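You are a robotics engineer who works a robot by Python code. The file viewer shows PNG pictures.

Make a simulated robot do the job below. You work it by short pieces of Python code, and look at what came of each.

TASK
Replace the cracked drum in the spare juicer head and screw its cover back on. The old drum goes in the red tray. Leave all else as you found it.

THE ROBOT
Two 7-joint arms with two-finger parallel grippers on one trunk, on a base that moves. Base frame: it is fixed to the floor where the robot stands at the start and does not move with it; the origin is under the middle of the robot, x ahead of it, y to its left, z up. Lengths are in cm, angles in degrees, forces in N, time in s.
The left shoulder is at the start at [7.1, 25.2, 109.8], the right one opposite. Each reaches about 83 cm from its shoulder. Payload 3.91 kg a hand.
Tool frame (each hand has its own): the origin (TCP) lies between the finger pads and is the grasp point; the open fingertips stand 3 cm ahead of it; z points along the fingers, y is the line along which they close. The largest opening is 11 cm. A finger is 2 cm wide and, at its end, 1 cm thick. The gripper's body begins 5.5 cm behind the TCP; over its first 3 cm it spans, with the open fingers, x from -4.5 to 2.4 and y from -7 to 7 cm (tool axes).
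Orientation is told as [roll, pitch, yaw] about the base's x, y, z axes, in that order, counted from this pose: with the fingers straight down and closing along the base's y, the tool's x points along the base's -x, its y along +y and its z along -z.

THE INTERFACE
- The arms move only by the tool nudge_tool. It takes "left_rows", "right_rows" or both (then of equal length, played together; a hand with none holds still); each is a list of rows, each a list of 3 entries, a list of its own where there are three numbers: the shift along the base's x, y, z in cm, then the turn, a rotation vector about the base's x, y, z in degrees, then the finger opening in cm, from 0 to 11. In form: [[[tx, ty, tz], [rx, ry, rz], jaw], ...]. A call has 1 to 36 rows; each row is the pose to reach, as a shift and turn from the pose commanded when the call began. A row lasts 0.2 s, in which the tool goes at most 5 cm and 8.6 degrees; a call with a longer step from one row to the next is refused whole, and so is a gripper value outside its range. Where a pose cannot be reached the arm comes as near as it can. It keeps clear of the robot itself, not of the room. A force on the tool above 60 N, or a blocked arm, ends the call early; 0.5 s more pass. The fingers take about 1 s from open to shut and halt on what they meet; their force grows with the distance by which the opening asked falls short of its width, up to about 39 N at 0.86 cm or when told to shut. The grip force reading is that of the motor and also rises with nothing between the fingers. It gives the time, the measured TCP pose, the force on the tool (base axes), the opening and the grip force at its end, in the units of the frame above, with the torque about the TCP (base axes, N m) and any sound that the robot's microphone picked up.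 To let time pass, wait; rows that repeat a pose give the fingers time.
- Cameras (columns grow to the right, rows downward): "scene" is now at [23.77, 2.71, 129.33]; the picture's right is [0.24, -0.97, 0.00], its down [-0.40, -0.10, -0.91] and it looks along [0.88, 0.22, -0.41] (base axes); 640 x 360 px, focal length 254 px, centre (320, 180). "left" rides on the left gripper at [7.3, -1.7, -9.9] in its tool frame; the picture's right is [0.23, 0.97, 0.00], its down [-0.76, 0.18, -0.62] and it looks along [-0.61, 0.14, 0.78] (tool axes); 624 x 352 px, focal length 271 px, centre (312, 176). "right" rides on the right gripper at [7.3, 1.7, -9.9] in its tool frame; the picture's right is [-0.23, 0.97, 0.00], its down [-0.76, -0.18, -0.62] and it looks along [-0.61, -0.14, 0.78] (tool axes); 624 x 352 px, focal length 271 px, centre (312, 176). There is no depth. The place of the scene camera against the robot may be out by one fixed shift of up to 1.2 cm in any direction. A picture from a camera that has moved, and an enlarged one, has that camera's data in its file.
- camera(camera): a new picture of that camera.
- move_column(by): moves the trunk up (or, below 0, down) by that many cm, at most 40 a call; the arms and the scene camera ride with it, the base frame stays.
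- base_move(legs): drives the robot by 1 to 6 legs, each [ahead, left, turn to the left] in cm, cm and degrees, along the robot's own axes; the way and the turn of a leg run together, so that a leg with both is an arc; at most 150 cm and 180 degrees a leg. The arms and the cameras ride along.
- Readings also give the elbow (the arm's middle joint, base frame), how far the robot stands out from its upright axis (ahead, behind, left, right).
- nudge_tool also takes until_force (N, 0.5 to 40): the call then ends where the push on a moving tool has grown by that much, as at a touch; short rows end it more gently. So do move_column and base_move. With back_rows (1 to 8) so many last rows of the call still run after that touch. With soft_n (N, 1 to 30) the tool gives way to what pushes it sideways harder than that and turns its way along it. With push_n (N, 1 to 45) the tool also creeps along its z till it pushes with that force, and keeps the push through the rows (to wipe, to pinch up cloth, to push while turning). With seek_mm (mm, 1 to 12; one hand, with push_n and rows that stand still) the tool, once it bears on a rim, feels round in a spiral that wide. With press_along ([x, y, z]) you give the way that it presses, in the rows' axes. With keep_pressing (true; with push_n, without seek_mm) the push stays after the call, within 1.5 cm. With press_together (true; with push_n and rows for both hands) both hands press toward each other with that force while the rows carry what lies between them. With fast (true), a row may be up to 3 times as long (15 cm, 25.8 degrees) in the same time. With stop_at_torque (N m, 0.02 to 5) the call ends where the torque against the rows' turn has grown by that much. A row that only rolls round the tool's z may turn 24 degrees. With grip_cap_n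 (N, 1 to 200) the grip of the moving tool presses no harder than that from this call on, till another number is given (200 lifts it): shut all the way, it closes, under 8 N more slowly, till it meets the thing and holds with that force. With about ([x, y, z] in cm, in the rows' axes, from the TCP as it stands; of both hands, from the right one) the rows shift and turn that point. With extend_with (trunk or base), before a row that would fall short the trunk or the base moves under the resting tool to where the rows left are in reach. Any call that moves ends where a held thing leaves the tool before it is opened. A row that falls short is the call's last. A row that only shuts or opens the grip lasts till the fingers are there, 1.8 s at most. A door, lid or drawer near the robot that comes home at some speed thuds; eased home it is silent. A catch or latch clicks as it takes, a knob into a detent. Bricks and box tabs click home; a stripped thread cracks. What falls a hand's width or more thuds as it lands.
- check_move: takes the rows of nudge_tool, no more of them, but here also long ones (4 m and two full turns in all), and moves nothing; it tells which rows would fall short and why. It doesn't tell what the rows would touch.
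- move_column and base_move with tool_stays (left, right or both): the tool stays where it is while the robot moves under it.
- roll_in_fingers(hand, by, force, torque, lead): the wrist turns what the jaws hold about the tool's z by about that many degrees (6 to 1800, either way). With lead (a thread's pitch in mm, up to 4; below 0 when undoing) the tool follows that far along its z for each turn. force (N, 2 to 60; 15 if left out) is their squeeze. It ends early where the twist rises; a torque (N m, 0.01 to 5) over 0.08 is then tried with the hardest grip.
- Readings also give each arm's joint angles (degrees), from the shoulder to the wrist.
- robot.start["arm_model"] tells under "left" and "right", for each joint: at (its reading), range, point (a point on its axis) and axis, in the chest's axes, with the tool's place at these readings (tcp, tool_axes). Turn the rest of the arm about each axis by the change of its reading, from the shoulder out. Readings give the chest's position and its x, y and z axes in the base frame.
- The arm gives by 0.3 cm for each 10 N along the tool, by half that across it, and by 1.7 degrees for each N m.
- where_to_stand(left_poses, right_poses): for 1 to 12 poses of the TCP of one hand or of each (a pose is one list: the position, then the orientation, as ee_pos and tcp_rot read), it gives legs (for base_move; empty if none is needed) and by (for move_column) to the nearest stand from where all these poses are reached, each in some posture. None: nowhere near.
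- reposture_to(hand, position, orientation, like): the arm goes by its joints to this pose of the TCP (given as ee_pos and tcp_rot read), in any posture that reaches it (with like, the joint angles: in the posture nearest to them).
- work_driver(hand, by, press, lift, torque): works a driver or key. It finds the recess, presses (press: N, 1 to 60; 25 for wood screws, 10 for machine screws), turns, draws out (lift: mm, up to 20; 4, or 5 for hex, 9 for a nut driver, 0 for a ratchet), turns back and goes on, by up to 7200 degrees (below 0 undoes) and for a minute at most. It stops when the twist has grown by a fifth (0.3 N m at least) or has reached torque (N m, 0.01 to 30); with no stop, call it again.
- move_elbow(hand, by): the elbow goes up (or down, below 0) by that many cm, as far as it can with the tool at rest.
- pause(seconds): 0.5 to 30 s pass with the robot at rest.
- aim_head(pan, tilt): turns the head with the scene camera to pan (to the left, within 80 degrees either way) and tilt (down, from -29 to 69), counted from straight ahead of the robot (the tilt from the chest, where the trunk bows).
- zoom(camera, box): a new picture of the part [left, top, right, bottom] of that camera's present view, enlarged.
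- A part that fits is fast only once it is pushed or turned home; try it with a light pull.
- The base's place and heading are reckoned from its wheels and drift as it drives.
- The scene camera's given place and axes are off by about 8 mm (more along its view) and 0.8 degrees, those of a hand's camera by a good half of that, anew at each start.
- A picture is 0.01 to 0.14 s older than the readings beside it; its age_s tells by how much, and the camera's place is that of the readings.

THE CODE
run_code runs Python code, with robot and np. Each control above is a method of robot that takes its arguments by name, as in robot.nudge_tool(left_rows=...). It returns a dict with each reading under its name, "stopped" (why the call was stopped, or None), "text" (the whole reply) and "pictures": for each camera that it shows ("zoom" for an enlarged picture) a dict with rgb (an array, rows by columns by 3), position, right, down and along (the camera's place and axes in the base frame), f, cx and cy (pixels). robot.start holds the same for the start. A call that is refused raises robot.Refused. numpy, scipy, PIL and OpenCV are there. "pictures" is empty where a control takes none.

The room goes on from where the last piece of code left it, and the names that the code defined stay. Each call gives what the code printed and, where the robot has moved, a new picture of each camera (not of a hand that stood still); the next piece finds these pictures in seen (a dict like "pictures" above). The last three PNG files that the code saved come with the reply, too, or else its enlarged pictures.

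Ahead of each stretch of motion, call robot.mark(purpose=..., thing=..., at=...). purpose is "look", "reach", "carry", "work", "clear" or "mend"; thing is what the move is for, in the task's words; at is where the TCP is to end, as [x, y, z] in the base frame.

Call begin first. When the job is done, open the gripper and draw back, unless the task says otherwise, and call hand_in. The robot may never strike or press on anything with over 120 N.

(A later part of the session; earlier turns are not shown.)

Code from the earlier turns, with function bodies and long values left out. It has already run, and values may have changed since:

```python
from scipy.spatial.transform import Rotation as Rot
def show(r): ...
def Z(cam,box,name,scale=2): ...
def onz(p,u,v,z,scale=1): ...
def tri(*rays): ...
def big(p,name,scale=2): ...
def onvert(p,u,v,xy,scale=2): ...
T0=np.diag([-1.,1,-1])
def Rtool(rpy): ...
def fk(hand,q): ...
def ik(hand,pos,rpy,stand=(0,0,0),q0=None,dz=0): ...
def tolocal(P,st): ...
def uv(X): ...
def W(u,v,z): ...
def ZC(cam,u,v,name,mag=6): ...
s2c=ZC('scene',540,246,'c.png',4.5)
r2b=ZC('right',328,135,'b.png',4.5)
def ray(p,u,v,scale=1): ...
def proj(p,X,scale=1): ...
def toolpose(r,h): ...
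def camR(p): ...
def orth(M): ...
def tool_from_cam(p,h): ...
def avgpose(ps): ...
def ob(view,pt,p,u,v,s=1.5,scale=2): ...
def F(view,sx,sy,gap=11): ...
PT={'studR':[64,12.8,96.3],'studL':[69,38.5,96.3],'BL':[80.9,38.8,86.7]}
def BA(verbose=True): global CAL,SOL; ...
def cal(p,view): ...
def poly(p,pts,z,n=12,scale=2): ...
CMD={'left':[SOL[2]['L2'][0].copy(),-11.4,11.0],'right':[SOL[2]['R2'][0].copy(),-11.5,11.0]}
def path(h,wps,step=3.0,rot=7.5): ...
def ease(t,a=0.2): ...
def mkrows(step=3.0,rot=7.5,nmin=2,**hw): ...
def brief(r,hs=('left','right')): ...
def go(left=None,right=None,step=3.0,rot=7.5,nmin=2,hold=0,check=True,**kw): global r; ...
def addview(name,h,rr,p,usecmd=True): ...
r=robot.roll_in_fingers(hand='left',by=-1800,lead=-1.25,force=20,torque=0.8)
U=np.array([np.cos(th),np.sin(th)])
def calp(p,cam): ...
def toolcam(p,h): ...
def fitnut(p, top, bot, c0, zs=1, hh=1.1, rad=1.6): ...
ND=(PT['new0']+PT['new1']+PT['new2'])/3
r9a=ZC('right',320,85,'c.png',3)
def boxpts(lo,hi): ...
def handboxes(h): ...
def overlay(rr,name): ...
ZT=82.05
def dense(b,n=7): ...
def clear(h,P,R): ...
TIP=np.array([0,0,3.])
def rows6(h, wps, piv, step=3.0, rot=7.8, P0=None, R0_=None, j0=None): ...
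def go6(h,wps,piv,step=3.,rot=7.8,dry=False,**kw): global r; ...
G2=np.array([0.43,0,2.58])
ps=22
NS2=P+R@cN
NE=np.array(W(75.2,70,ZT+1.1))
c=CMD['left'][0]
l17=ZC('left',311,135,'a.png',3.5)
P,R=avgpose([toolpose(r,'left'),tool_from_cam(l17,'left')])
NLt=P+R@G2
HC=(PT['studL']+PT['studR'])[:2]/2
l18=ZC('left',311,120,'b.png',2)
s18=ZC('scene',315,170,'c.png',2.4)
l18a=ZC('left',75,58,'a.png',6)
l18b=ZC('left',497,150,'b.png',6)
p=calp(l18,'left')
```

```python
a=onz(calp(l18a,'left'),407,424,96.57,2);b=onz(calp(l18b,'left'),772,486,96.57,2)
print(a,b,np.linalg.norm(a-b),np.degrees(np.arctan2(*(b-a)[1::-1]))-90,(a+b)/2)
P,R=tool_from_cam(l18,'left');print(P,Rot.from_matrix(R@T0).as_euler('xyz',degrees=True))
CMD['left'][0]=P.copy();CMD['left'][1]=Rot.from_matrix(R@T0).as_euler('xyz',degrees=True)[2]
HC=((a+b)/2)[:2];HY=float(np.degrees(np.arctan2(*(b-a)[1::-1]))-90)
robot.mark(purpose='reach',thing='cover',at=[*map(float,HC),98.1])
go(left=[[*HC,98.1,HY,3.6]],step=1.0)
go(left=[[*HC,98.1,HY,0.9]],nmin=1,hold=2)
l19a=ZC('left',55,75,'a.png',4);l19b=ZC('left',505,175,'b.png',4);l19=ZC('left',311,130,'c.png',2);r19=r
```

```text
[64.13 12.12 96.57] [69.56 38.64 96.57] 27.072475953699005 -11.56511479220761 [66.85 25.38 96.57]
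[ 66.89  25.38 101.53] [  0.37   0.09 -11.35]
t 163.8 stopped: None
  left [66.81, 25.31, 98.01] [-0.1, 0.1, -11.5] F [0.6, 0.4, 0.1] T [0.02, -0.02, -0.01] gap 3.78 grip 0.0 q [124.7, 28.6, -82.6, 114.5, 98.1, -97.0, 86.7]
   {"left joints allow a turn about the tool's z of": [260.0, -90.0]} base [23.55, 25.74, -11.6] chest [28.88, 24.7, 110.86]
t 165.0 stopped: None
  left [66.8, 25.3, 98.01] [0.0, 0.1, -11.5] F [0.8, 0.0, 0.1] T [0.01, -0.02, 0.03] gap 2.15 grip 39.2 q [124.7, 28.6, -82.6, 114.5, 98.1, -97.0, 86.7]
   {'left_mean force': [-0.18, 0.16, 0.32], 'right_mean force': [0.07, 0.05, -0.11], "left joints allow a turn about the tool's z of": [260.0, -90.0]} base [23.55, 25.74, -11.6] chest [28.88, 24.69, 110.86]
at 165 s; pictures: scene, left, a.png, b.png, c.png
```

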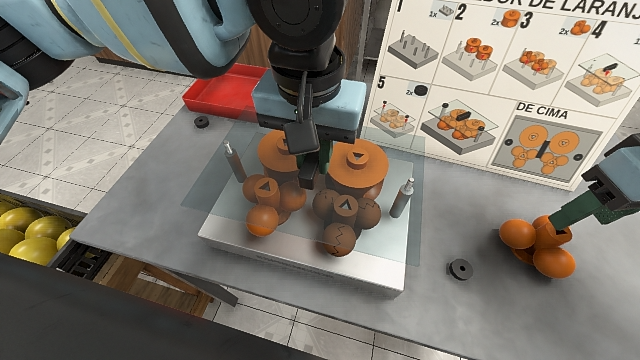

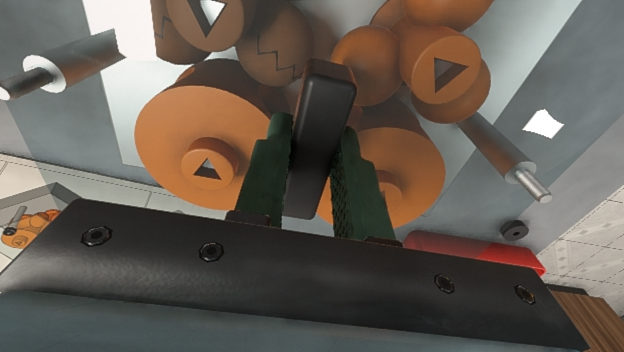

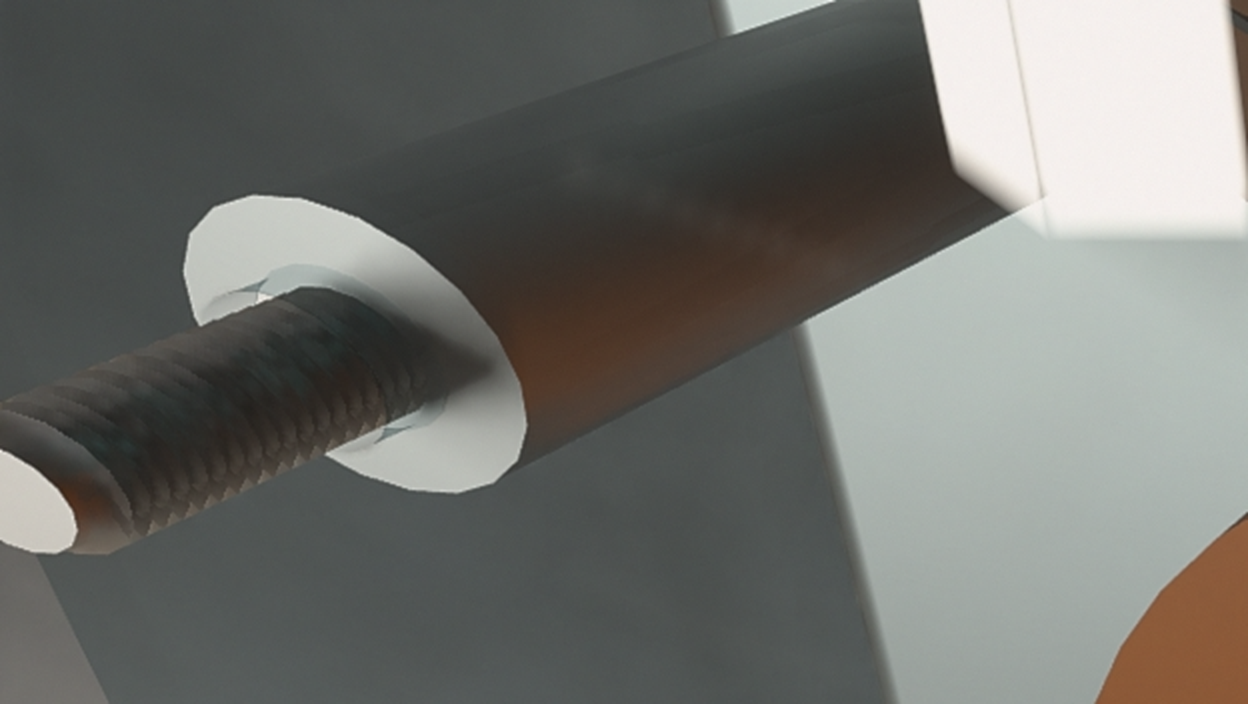

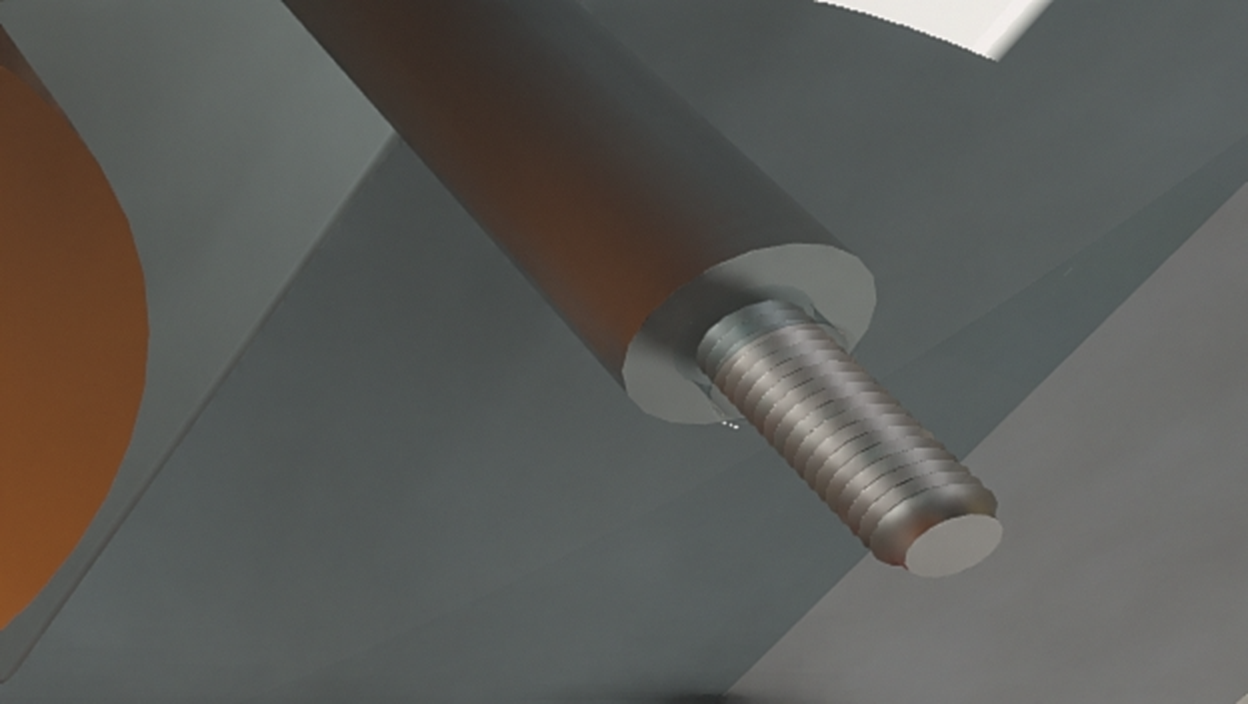

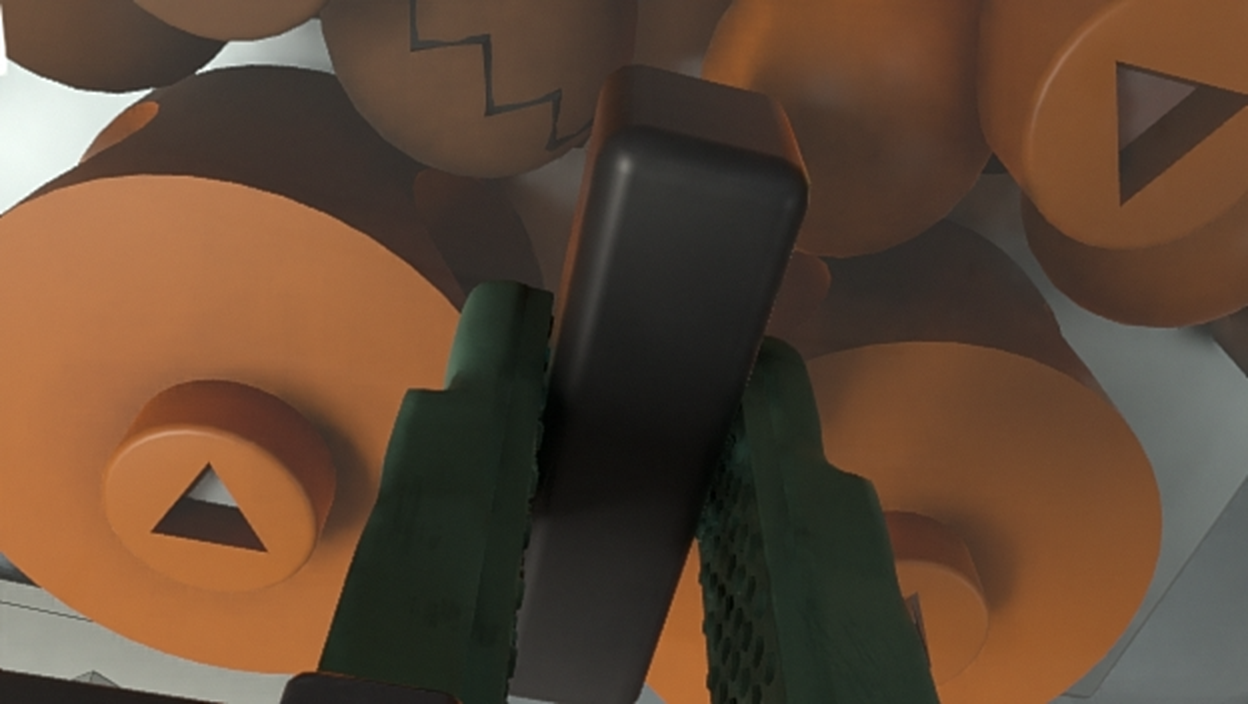

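```python
CP_=W(56.3,66.8,0)[:2]
robot.mark(purpose='carry',thing='cover',at=[*CP_,85.9])
go(left=[[*HC,101.3,HY,0.9]],step=0.3,until_force=9)
r20=r;l20a=ZC('left',60,62,'a.png',5);l20b=ZC('left',510,160,'b.png',5);l20=ZC('left',311,130,'c.png',2)
```

```text
t 167.9 stopped: None
  left [66.87, 25.34, 101.3] [-0.1, 0.1, -11.5] F [-0.4, -0.1, -4.1] T [0.04, 0.01, 0.01] gap 2.15 grip 38.7 q [127.4, 28.0, -80.0, 112.8, 101.7, -99.7, 86.4]
   {"left joints allow a turn about the tool's z of": [260.0, -90.0]} base [23.55, 25.74, -11.6] chest [28.9, 24.69, 110.86]
at 168 s; pictures: scene, left, a.png, b.png, c.png
```

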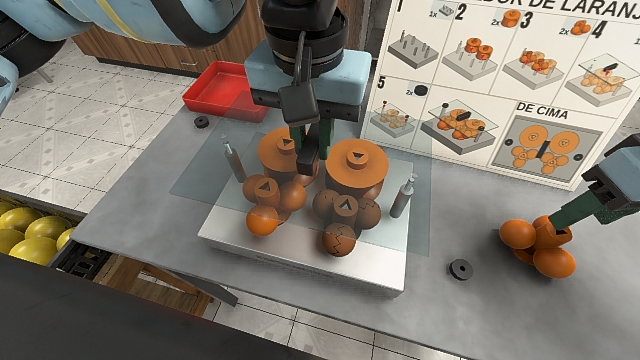

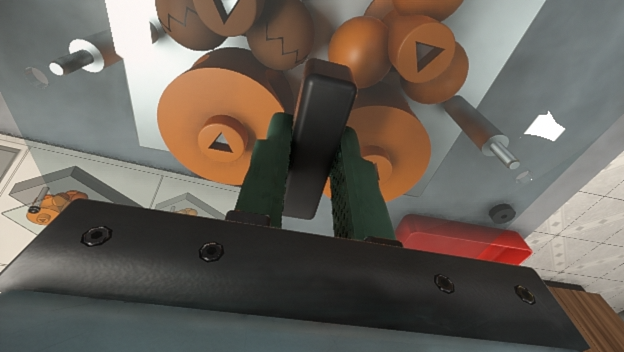

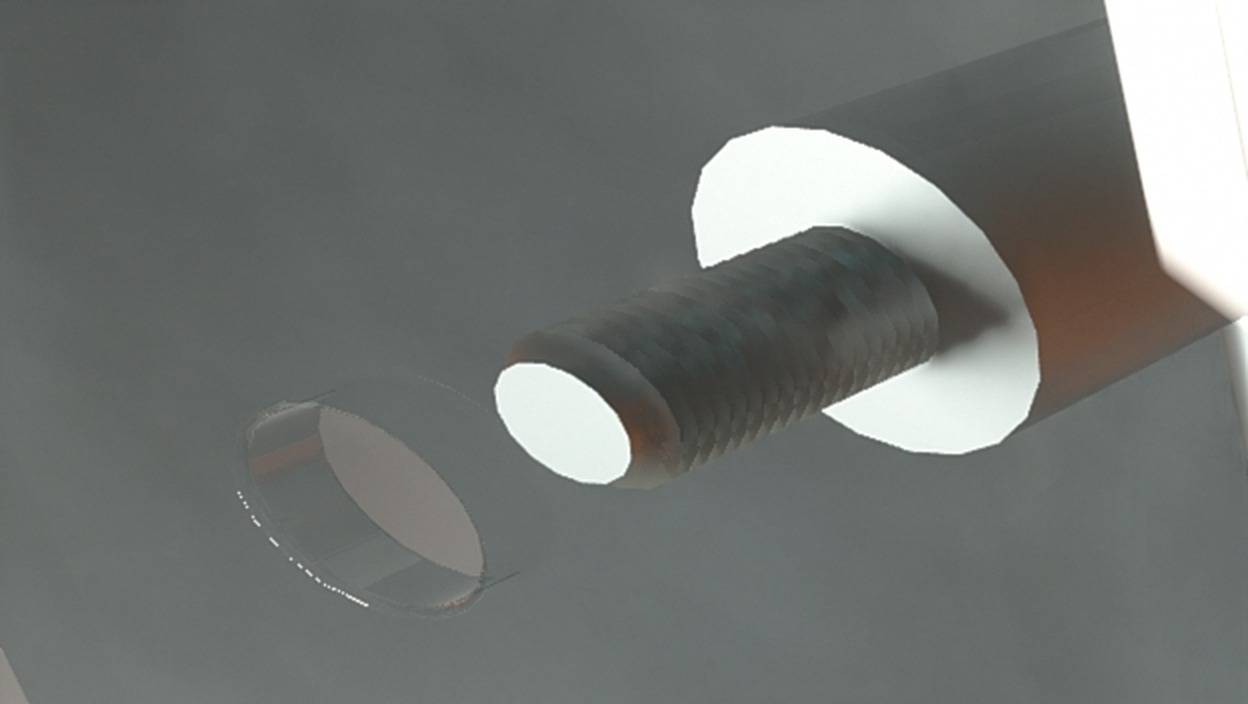

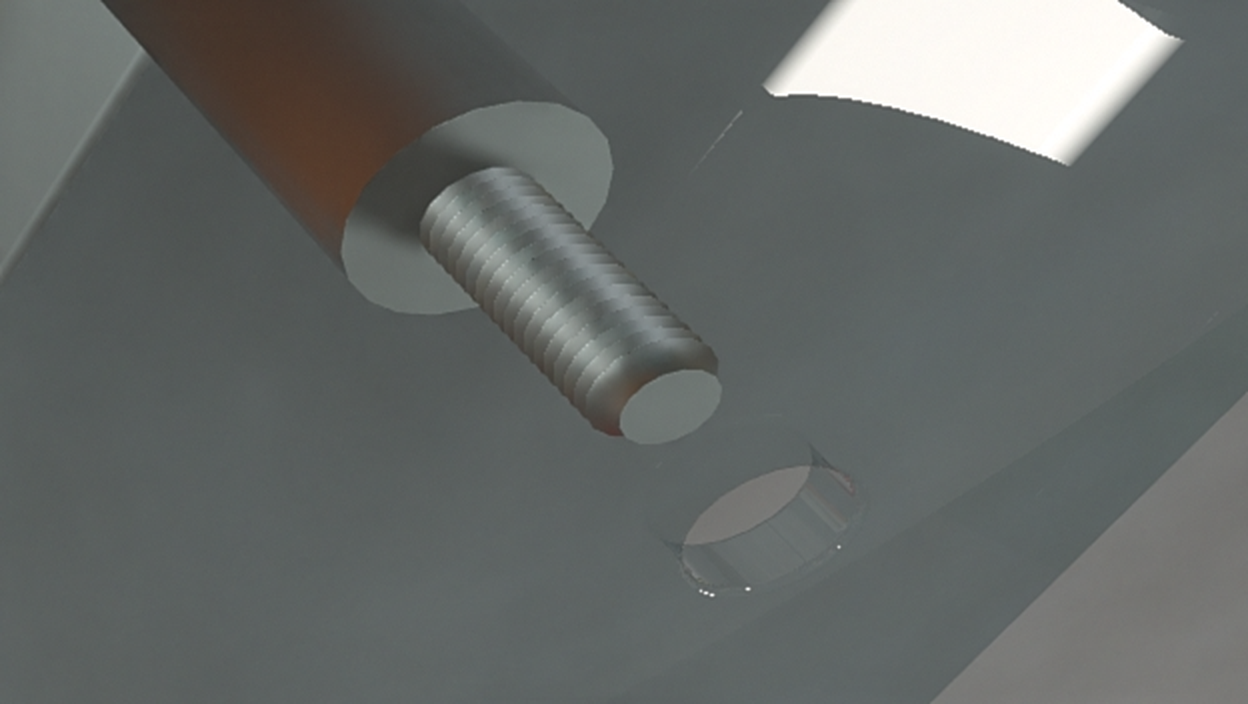

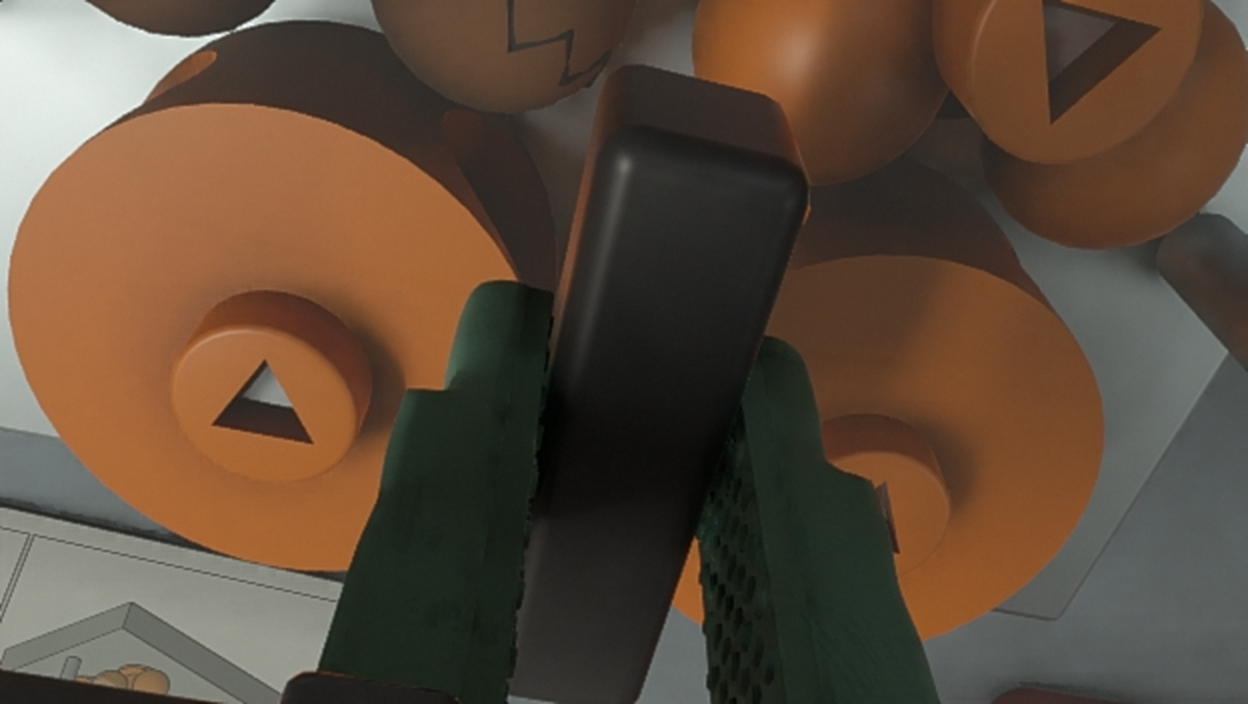

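```python
res=go(left=[[*W(60.4,39.5,103.2),HY+5,0.9],[*W(58,55,104),HY+55,0.9],[*W(56.4,66.3,101.5),HY+88,0.9],[*CP_,93,HY+90,0.9],[*CP_,86.9,HY+90,0.9]],step=2.8,rot=7)
if res and r['stopped'] is None:
    go(left=[[*CP_,85.4,HY+90,0.9]],step=0.2,until_force=4.5)
l21=ZC('left',311,130,'c.png',2)
```

```text
t 173.2 stopped: None
  left [68.48, 54.4, 86.71] [-0.1, -0.1, 78.2] F [0.6, 0.0, -4.4] T [0.03, -0.03, 0.01] gap 2.15 grip 39.4 q [117.4, 80.9, -94.9, 128.4, 84.9, -84.4, 137.4]
   {"left joints allow a turn about the tool's z of": [310.0, -30.0]} base [23.55, 25.74, -11.6] chest [28.93, 24.67, 110.62]
t 175.3 stopped: stopped in row 8 (left hand): the force on the tool changed by as much as was asked; the commanded pose now lies on the row's line, as far along as the tool got
  left [68.34, 54.32, 85.8] [0.0, 0.0, 78.2] F [0.7, -0.3, -2.5] T [-0.05, 0.07, 0.01] gap 2.15 grip 38.9 q [116.0, 80.8, -95.1, 128.2, 83.8, -83.2, 137.5]
   {"left joints allow a turn about the tool's z of": [310.0, -30.0], 'stopped in row 8 (left hand)': "the force on the tool changed by as much as was asked; the commanded pose now lies on the row's line, as far along as the tool got"} base [23.55, 25.74, -11.6] chest [28.93, 24.66, 110.62]
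at 175 s; pictures: scene, left, c.png
```

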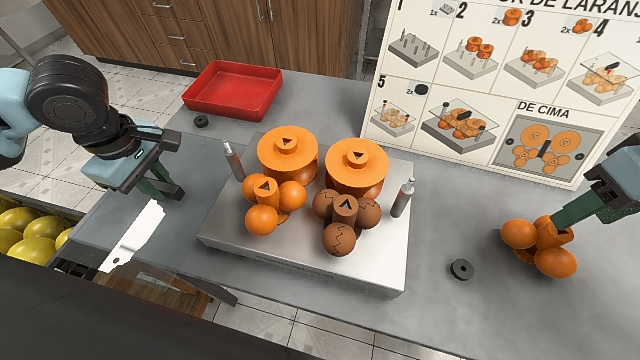

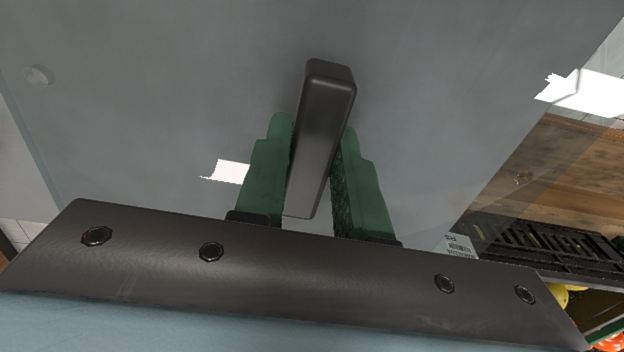

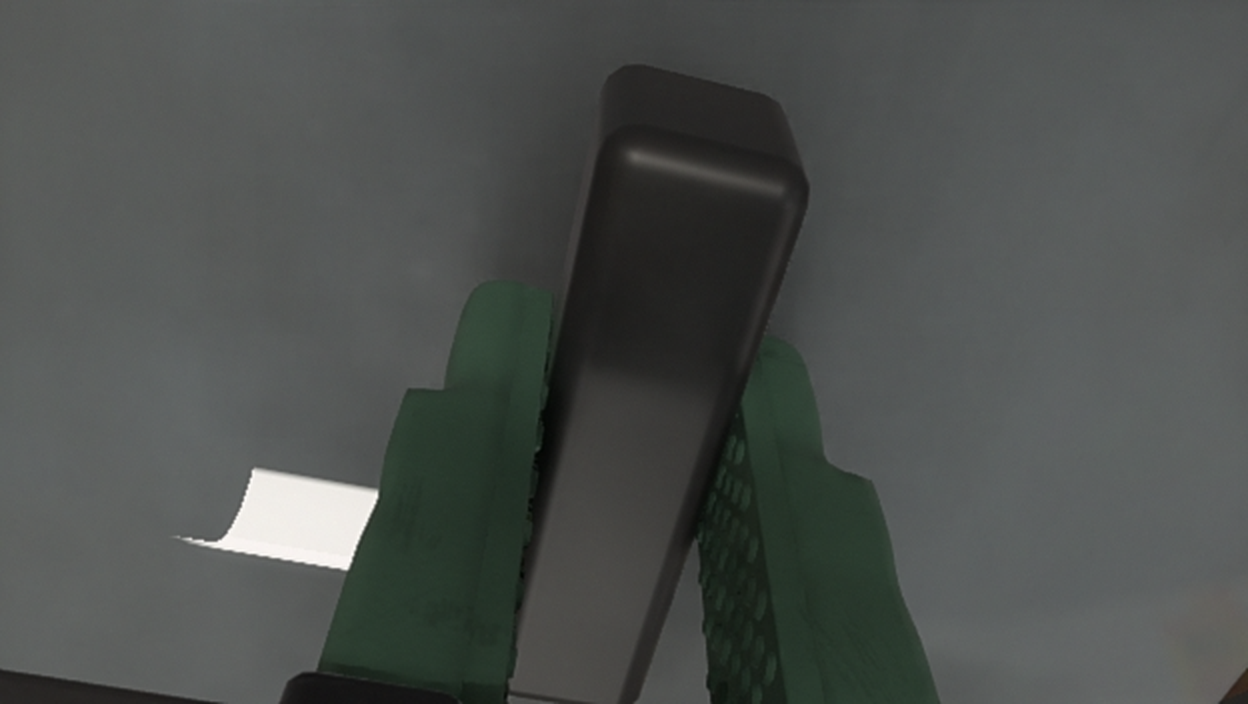

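```python
COV=[avgpose([toolpose(r,'left'),tool_from_cam(l21,'left')])[0],78.25];print(COV)
x,e=tri(ray(cal(r2b,'R2'),811,349,2),ray(cal(s2c,'S2'),436,250,2));print(x,e,np.linalg.norm(x-cal(r2b,'R2')['position'])*152/2440,np.linalg.norm((x-ND)[:2]))
x,e=tri(ray(cal(r2b,'R2'),472,215,2),ray(cal(s2c,'S2'),766,506,2));print(x,e,np.linalg.norm(x-cal(r2b,'R2')['position'])*156/2440,np.linalg.norm((x-ND)[:2]))
OD=(PT['old0']+PT['old1']+PT['old2'])/3;print(OD)
robot.mark(purpose='clear',thing='cover',at=[*CP_,92.0])
c=CMD['left'][0];go(left=[[*c,CMD['left'][1],4.0]],nmin=1)
s22=ZC('scene',346,220,'a.png',4)
robot.mark(purpose='reach',thing='cracked drum',at=[*map(float,OD[:2]),95.5])
go(left=[[*c[:2],92,78,4.5],[*W(56,63,101.5),62,5],[*W(56,50,103),25,5],[*W(56,36,101.5),-8,5],[*OD[:2],98.6,-11.4,5]],step=3,rot=7.3)
l23=ZC('left',311,118,'b.png',3)
```

```text
[array([68.43, 54.37, 85.81]), 78.25]
[62.66 -7.7  85.09] [0.02, 0.02] 2.446373033675649 3.4130816943386724
[ 58.33 -11.56  85.  ] [0.01, 0.01] 2.4247751289119956 3.3552919436939486
[61.34 20.64 93.96]
t 176.2 stopped: None
  left [68.34, 54.31, 85.8] [0.0, 0.0, 78.2] F [0.0, 0.3, -0.8] T [0.03, -0.01, 0.01] gap 3.96 grip 0.0 q [115.9, 80.8, -95.1, 128.2, 83.8, -83.2, 137.5]
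   {'left_mean force': [0.14, -0.17, -0.94], 'right_mean force': [-0.1, -0.13, 0.41], "left joints allow a turn about the tool's z of": [310.0, -30.0]} base [23.55, 25.74, -11.6] chest [28.91, 24.66, 110.63]
t 180.8 stopped: None
  left [61.24, 20.79, 98.58] [-0.2, 0.0, -11.3] F [0.4, 0.3, -1.3] T [-0.02, 0.01, -0.01] gap 4.95 grip 0.1 q [127.3, 18.9, -82.9, 116.1, 100.5, -95.3, 98.4]
   {"left joints allow a turn about the tool's z of": [270.0, -90.0]} base [23.55, 25.74, -11.6] chest [28.99, 24.74, 110.66]
at 181 s; pictures: scene, left, a.png, b.png
```

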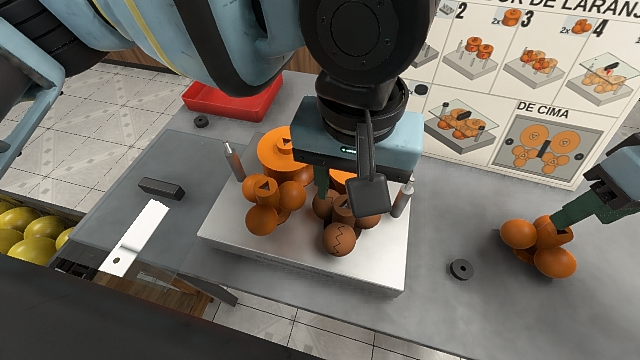

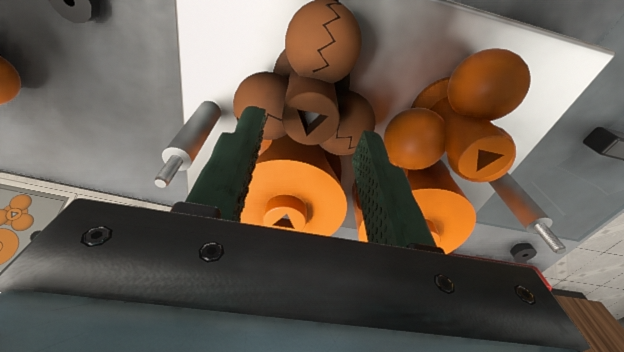

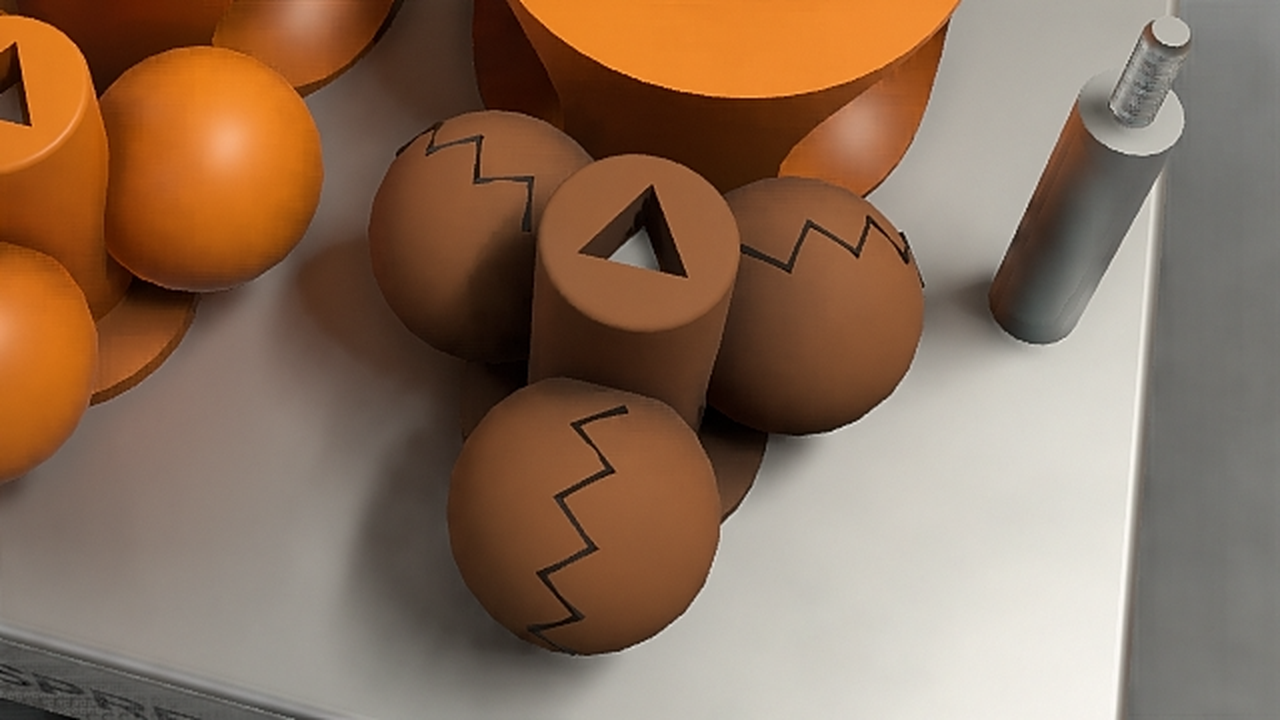

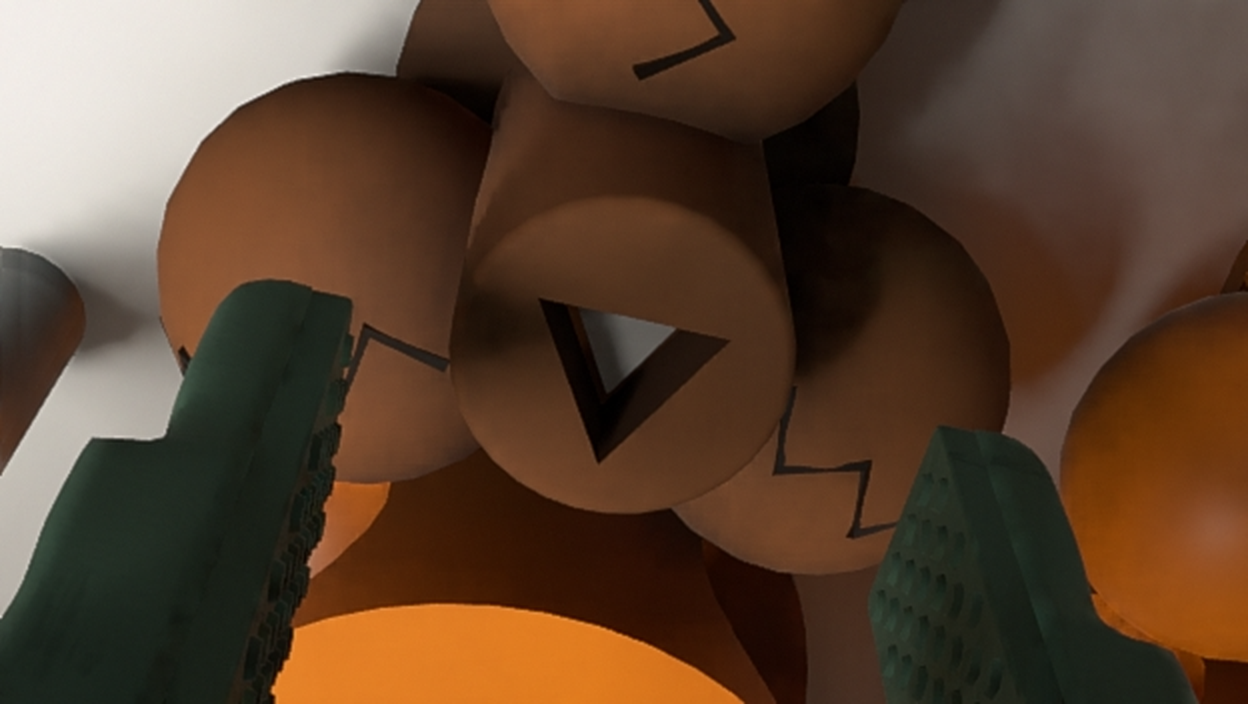

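```python
c,rad,a=poly(calp(l23,'left'),[(598,464),(731,341),(538,297)],93.96,n=3);print(c,rad,a)
P,R=tool_from_cam(l23,'left');print(P)
CMD['left'][0]=P.copy();OC=c[:2]
go(left=[[*OC,95.5,-11.4,4.4]],step=0.8)
go(left=[[*OC,95.5,-11.4,2.0]],nmin=1,hold=2)
l24=ZC('left',311,140,'b.png',3)
```

```text
[61.31 20.55 93.96] 1.0943873377461066 -11.852361845336235
[61.3  20.61 98.71]
t 182.2 stopped: None
  left [61.14, 20.68, 95.51] [-0.1, 0.1, -11.3] F [0.0, 0.2, -0.7] T [-0.03, -0.02, -0.02] gap 4.37 grip 0.0 q [124.2, 19.2, -85.5, 117.4, 96.3, -93.3, 98.8]
   {"left joints allow a turn about the tool's z of": [270.0, -70.0]} base [23.55, 25.74, -11.6] chest [28.99, 24.73, 110.66]
t 183.2 stopped: None
  left [61.14, 20.66, 95.51] [-0.1, 0.1, -11.3] F [-0.3, -0.6, 0.0] T [0.03, -0.02, 0.0] gap 3.27 grip 39.1 q [124.2, 19.2, -85.5, 117.4, 96.3, -93.3, 98.9]
   {'left_mean force': [-0.3, -0.31, 0.08], 'right_mean force': [-0.17, -0.17, 0.05], "left joints allow a turn about the tool's z of": [270.0, -70.0]} base [23.55, 25.74, -11.6] chest [28.99, 24.72, 110.66]
at 183 s; pictures: scene, left, b.png
```

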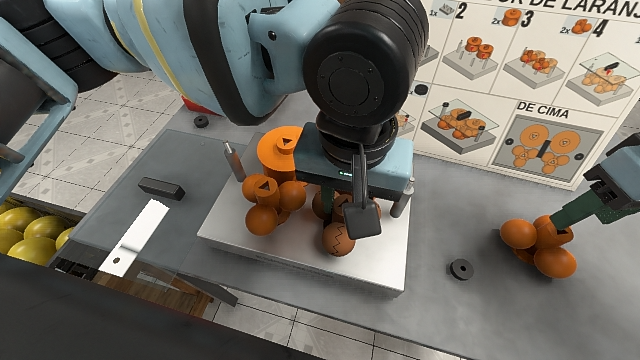

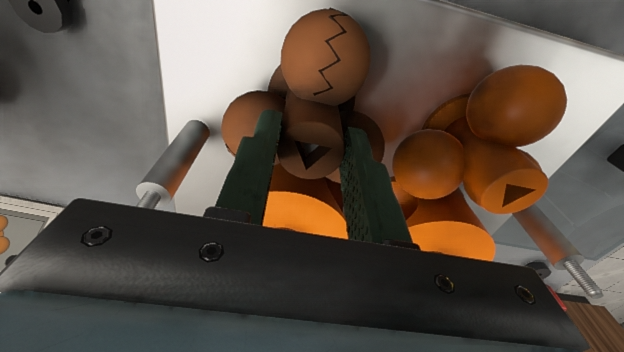

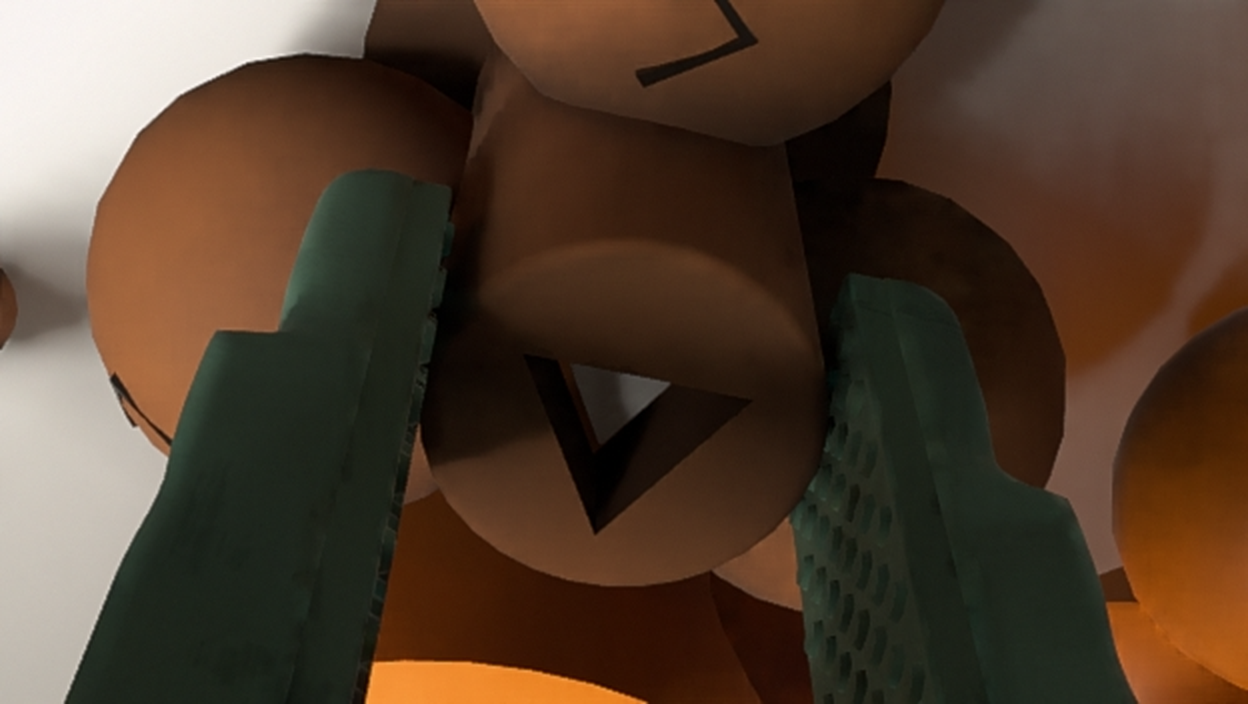

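```python
TR=W(87.0,66.0,0)[:2]
robot.mark(purpose='carry',thing='cracked drum',at=[*TR,91.0])
go(left=[[*OC,103.2,-11.4,2.0]],step=0.45,until_force=7)
l25=ZC('left',311,140,'b.png',3)
```

```text
t 187.8 stopped: None
  left [61.25, 20.54, 103.18] [-0.1, 0.1, -11.3] F [-0.7, 0.0, -2.1] T [-0.01, -0.01, -0.02] gap 3.27 grip 39.0 q [131.4, 18.3, -79.1, 113.2, 106.0, -98.7, 97.5]
   {"left joints allow a turn about the tool's z of": [270.0, -90.0]} base [23.55, 25.74, -11.6] chest [29.01, 24.73, 110.63]
at 188 s; pictures: scene, left, b.png
```

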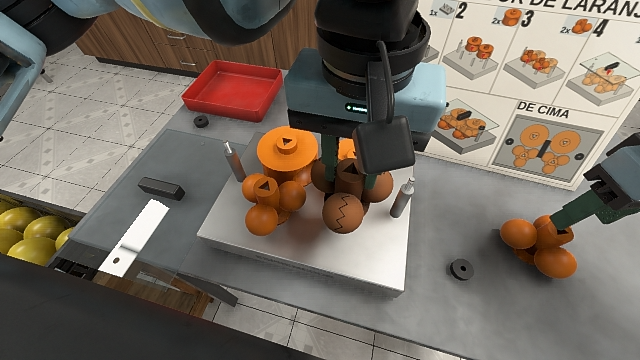

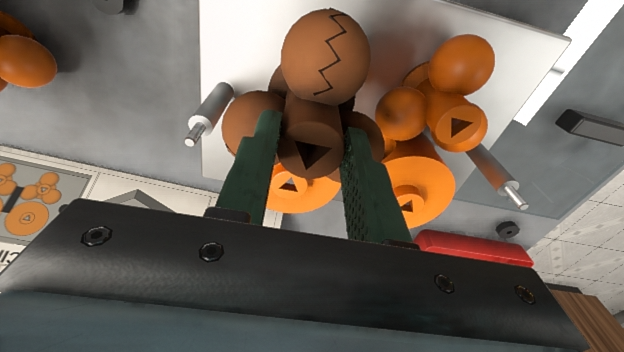

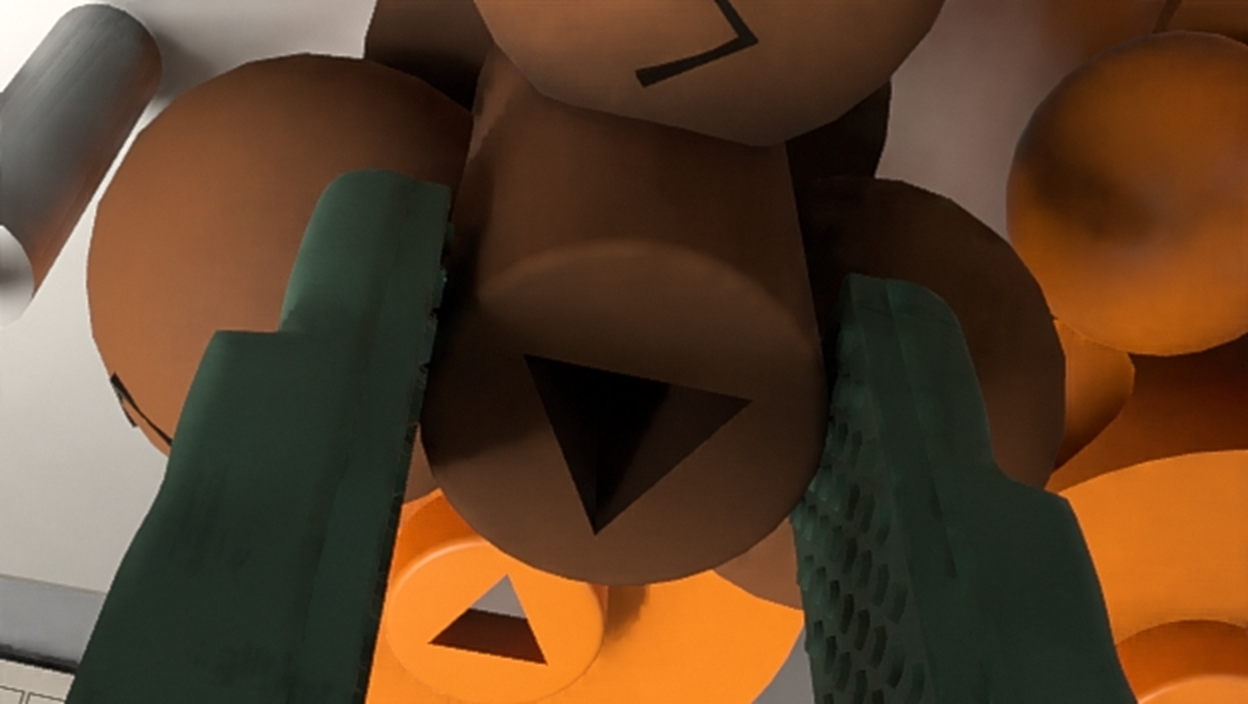

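```python
go(left=[[*W(56.5,33,105.6),-11.4,2.0],[*W(66,42.5,106.8),-11.4,2.0],[*W(80,58,104.5),-11.4,2.0],[*W(86.3,65.2,99.5),-11.4,2.0],[*TR,96.0,-11.4,2.0]],step=3)
s26=ZC('scene',232,85,'a.png',4); s26b=ZC('scene',346,216,'b.png',6)
for z in (89.1,89.3,89.4): print(poly(calp(r9a,'right'),[(643,563),(700,402),(521,444)],z,n=3))
print(tool_from_cam(r9a,'right')[0],r['right_ee_pos'],CMD['right'])
```

```text
t 192.4 stopped: None
  left [98.3, 47.63, 96.1] [-0.1, 0.1, -11.3] F [0.4, -0.1, -2.1] T [-0.01, 0.02, 0.02] gap 3.27 grip 38.8 q [125.1, 27.2, -89.8, 35.3, 90.5, -95.2, 8.4]
   {"left joints allow a turn about the tool's z of": [180.0, -160.0]} base [23.55, 25.74, -11.6] chest [29.02, 24.63, 110.64]
(array([ 61.62, -10.95,  89.1 ]), np.float64(1.0729962744750339), np.float64(10.522221638040737))
(array([ 61.52, -10.95,  89.3 ]), np.float64(1.0593615205983413), np.float64(10.522221638040737))
(array([ 61.48, -10.95,  89.4 ]), np.float64(1.0525441436599923), np.float64(10.522221638040703))
[ 61.77 -11.06  95.04] [61.81, -11.04, 95.01] [array([ 61.64, -10.96,  95.  ]), 10.8, 5.5]
at 192 s; pictures: scene, left, a.png, b.png
```

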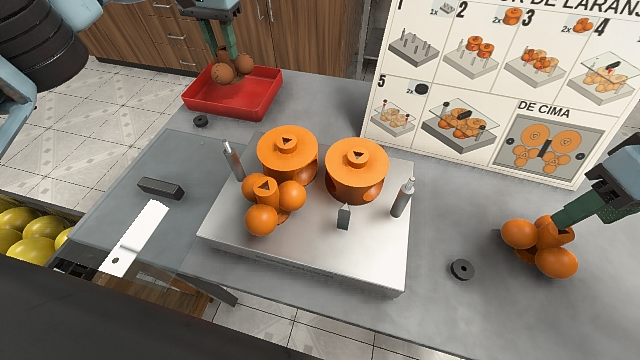

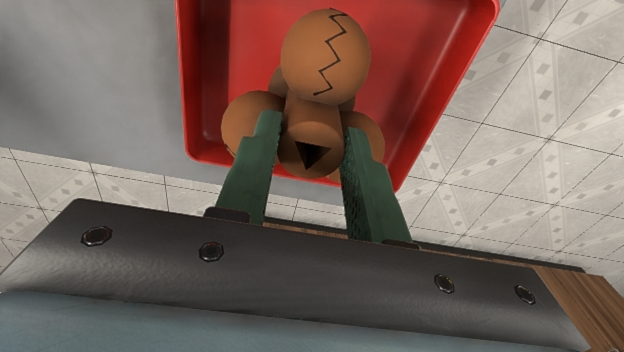

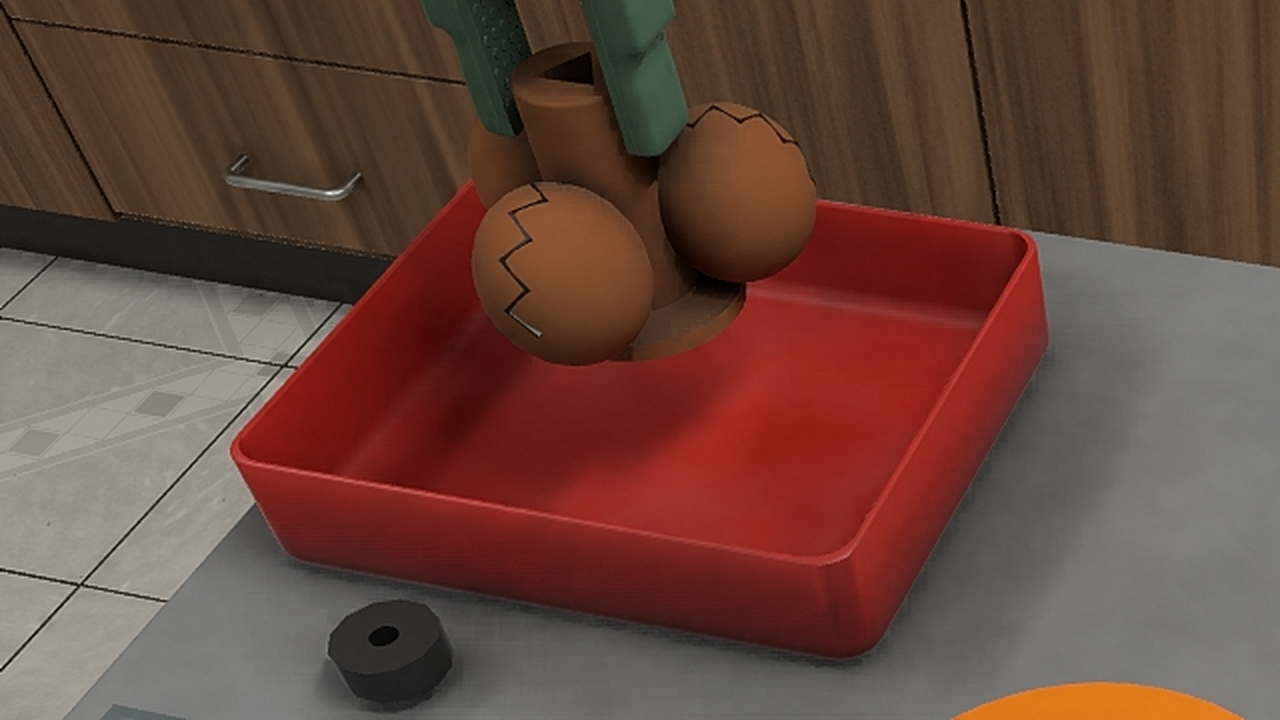

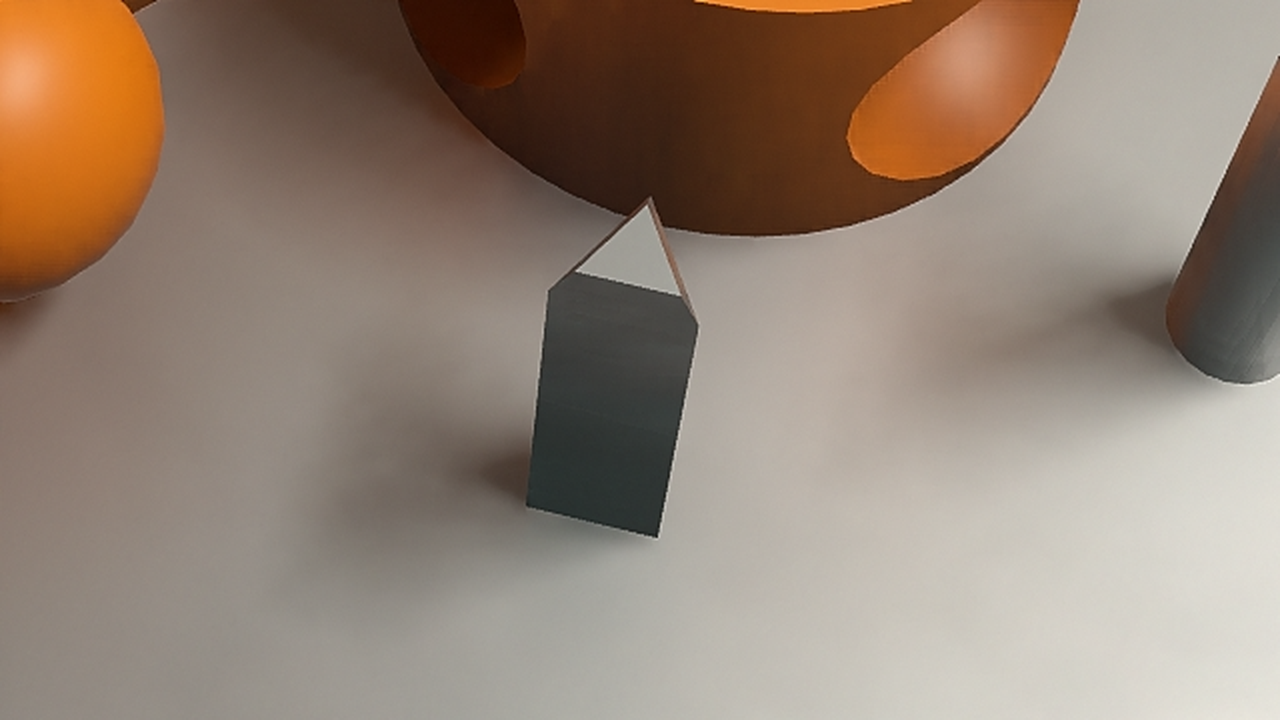

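```python
CMD['right'][0]=np.array([61.78,-11.05,95.05]);NDc=np.array([61.65,-10.95])
go(left=[[*TR,91.9,-11.4,2.0]],right=[[*NDc,90.65,10.7,4.5]],step=1.0)
go(left=[[*TR,90.2,-11.4,2.0]],step=0.2,until_force=2.5)
p=calp(s26b,'scene')
for z in (86.7,86.95): 
    a,b=onz(p,526,506,z,2),onz(p,658,538,z,2);print(z,a,b,np.linalg.norm(a-b),np.degrees(np.arctan2(*(a-b)[1::-1]))-90,(a+b)[:2]/2+U*np.linalg.norm(a-b)/3.464,onvert(p,548,290,a))
for z in (92.4,92.5,92.6): print(poly(p,[(647,203),(575,271),(680,296)],z,n=3))
r27=ZC('right',320,130,'a.png',3)
```

```text
t 193.9 stopped: None
  left [98.22, 47.65, 91.71] [-0.1, 0.1, -11.2] F [0.0, -0.2, -1.5] T [0.03, 0.01, 0.0] gap 3.27 grip 39.4 q [121.9, 28.2, -92.1, 37.2, 92.0, -90.6, 9.3]
  right [61.63, -10.96, 90.61] [0.0, -0.5, 10.6] F [-0.2, -0.2, -0.6] T [0.04, 0.04, 0.0] gap 4.47 grip 0.2 q [114.3, 61.0, -82.9, 119.5, -91.8, 92.8, -143.9]
   {"left joints allow a turn about the tool's z of": [180.0, -160.0], "right joints allow a turn about the tool's z of": [310.0, -20.0]} base [23.55, 25.74, -11.6] chest [29.02, 24.62, 110.69]
t 196.1 stopped: stopped in row 8 (left hand): the force on the tool changed by as much as was asked; the commanded pose now lies on the row's line, as far along as the tool got
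  left [98.49, 47.7, 90.84] [-0.1, 0.2, -11.3] F [0.4, -1.7, -1.7] T [0.01, -0.01, 0.01] gap 3.27 grip 38.9 q [120.9, 27.5, -91.9, 36.0, 91.7, -89.9, 8.7]
   {"left joints allow a turn about the tool's z of": [180.0, -160.0], 'stopped in row 8 (left hand)': "the force on the tool changed by as much as was asked; the commanded pose now lies on the row's line, as far along as the tool got"} base [23.55, 25.74, -11.6] chest [29.01, 24.62, 110.69]
86.7 [61.12 21.56 86.7 ] [60.78 19.84 86.7 ] 1.753881499593986 -11.350815715110073 [61.44 20.6 ] [61.12 21.58 92.67]
86.95 [61.01 21.57 86.95] [60.67 19.86 86.95] 1.7420378048932808 -11.350815715109817 [61.33 20.61] [61.01 21.59 92.88]
(array([61.77, 20.58, 92.4 ]), np.float64(0.7255064126143145), np.float64(-11.77993406612421))
(array([61.71, 20.59, 92.5 ]), np.float64(0.7231900857887057), np.float64(-11.779934066124353))
(array([61.66, 20.6 , 92.6 ]), np.float64(0.7208737589630916), np.float64(-11.779934066124333))
at 196 s; pictures: scene, right, left, a.png
```

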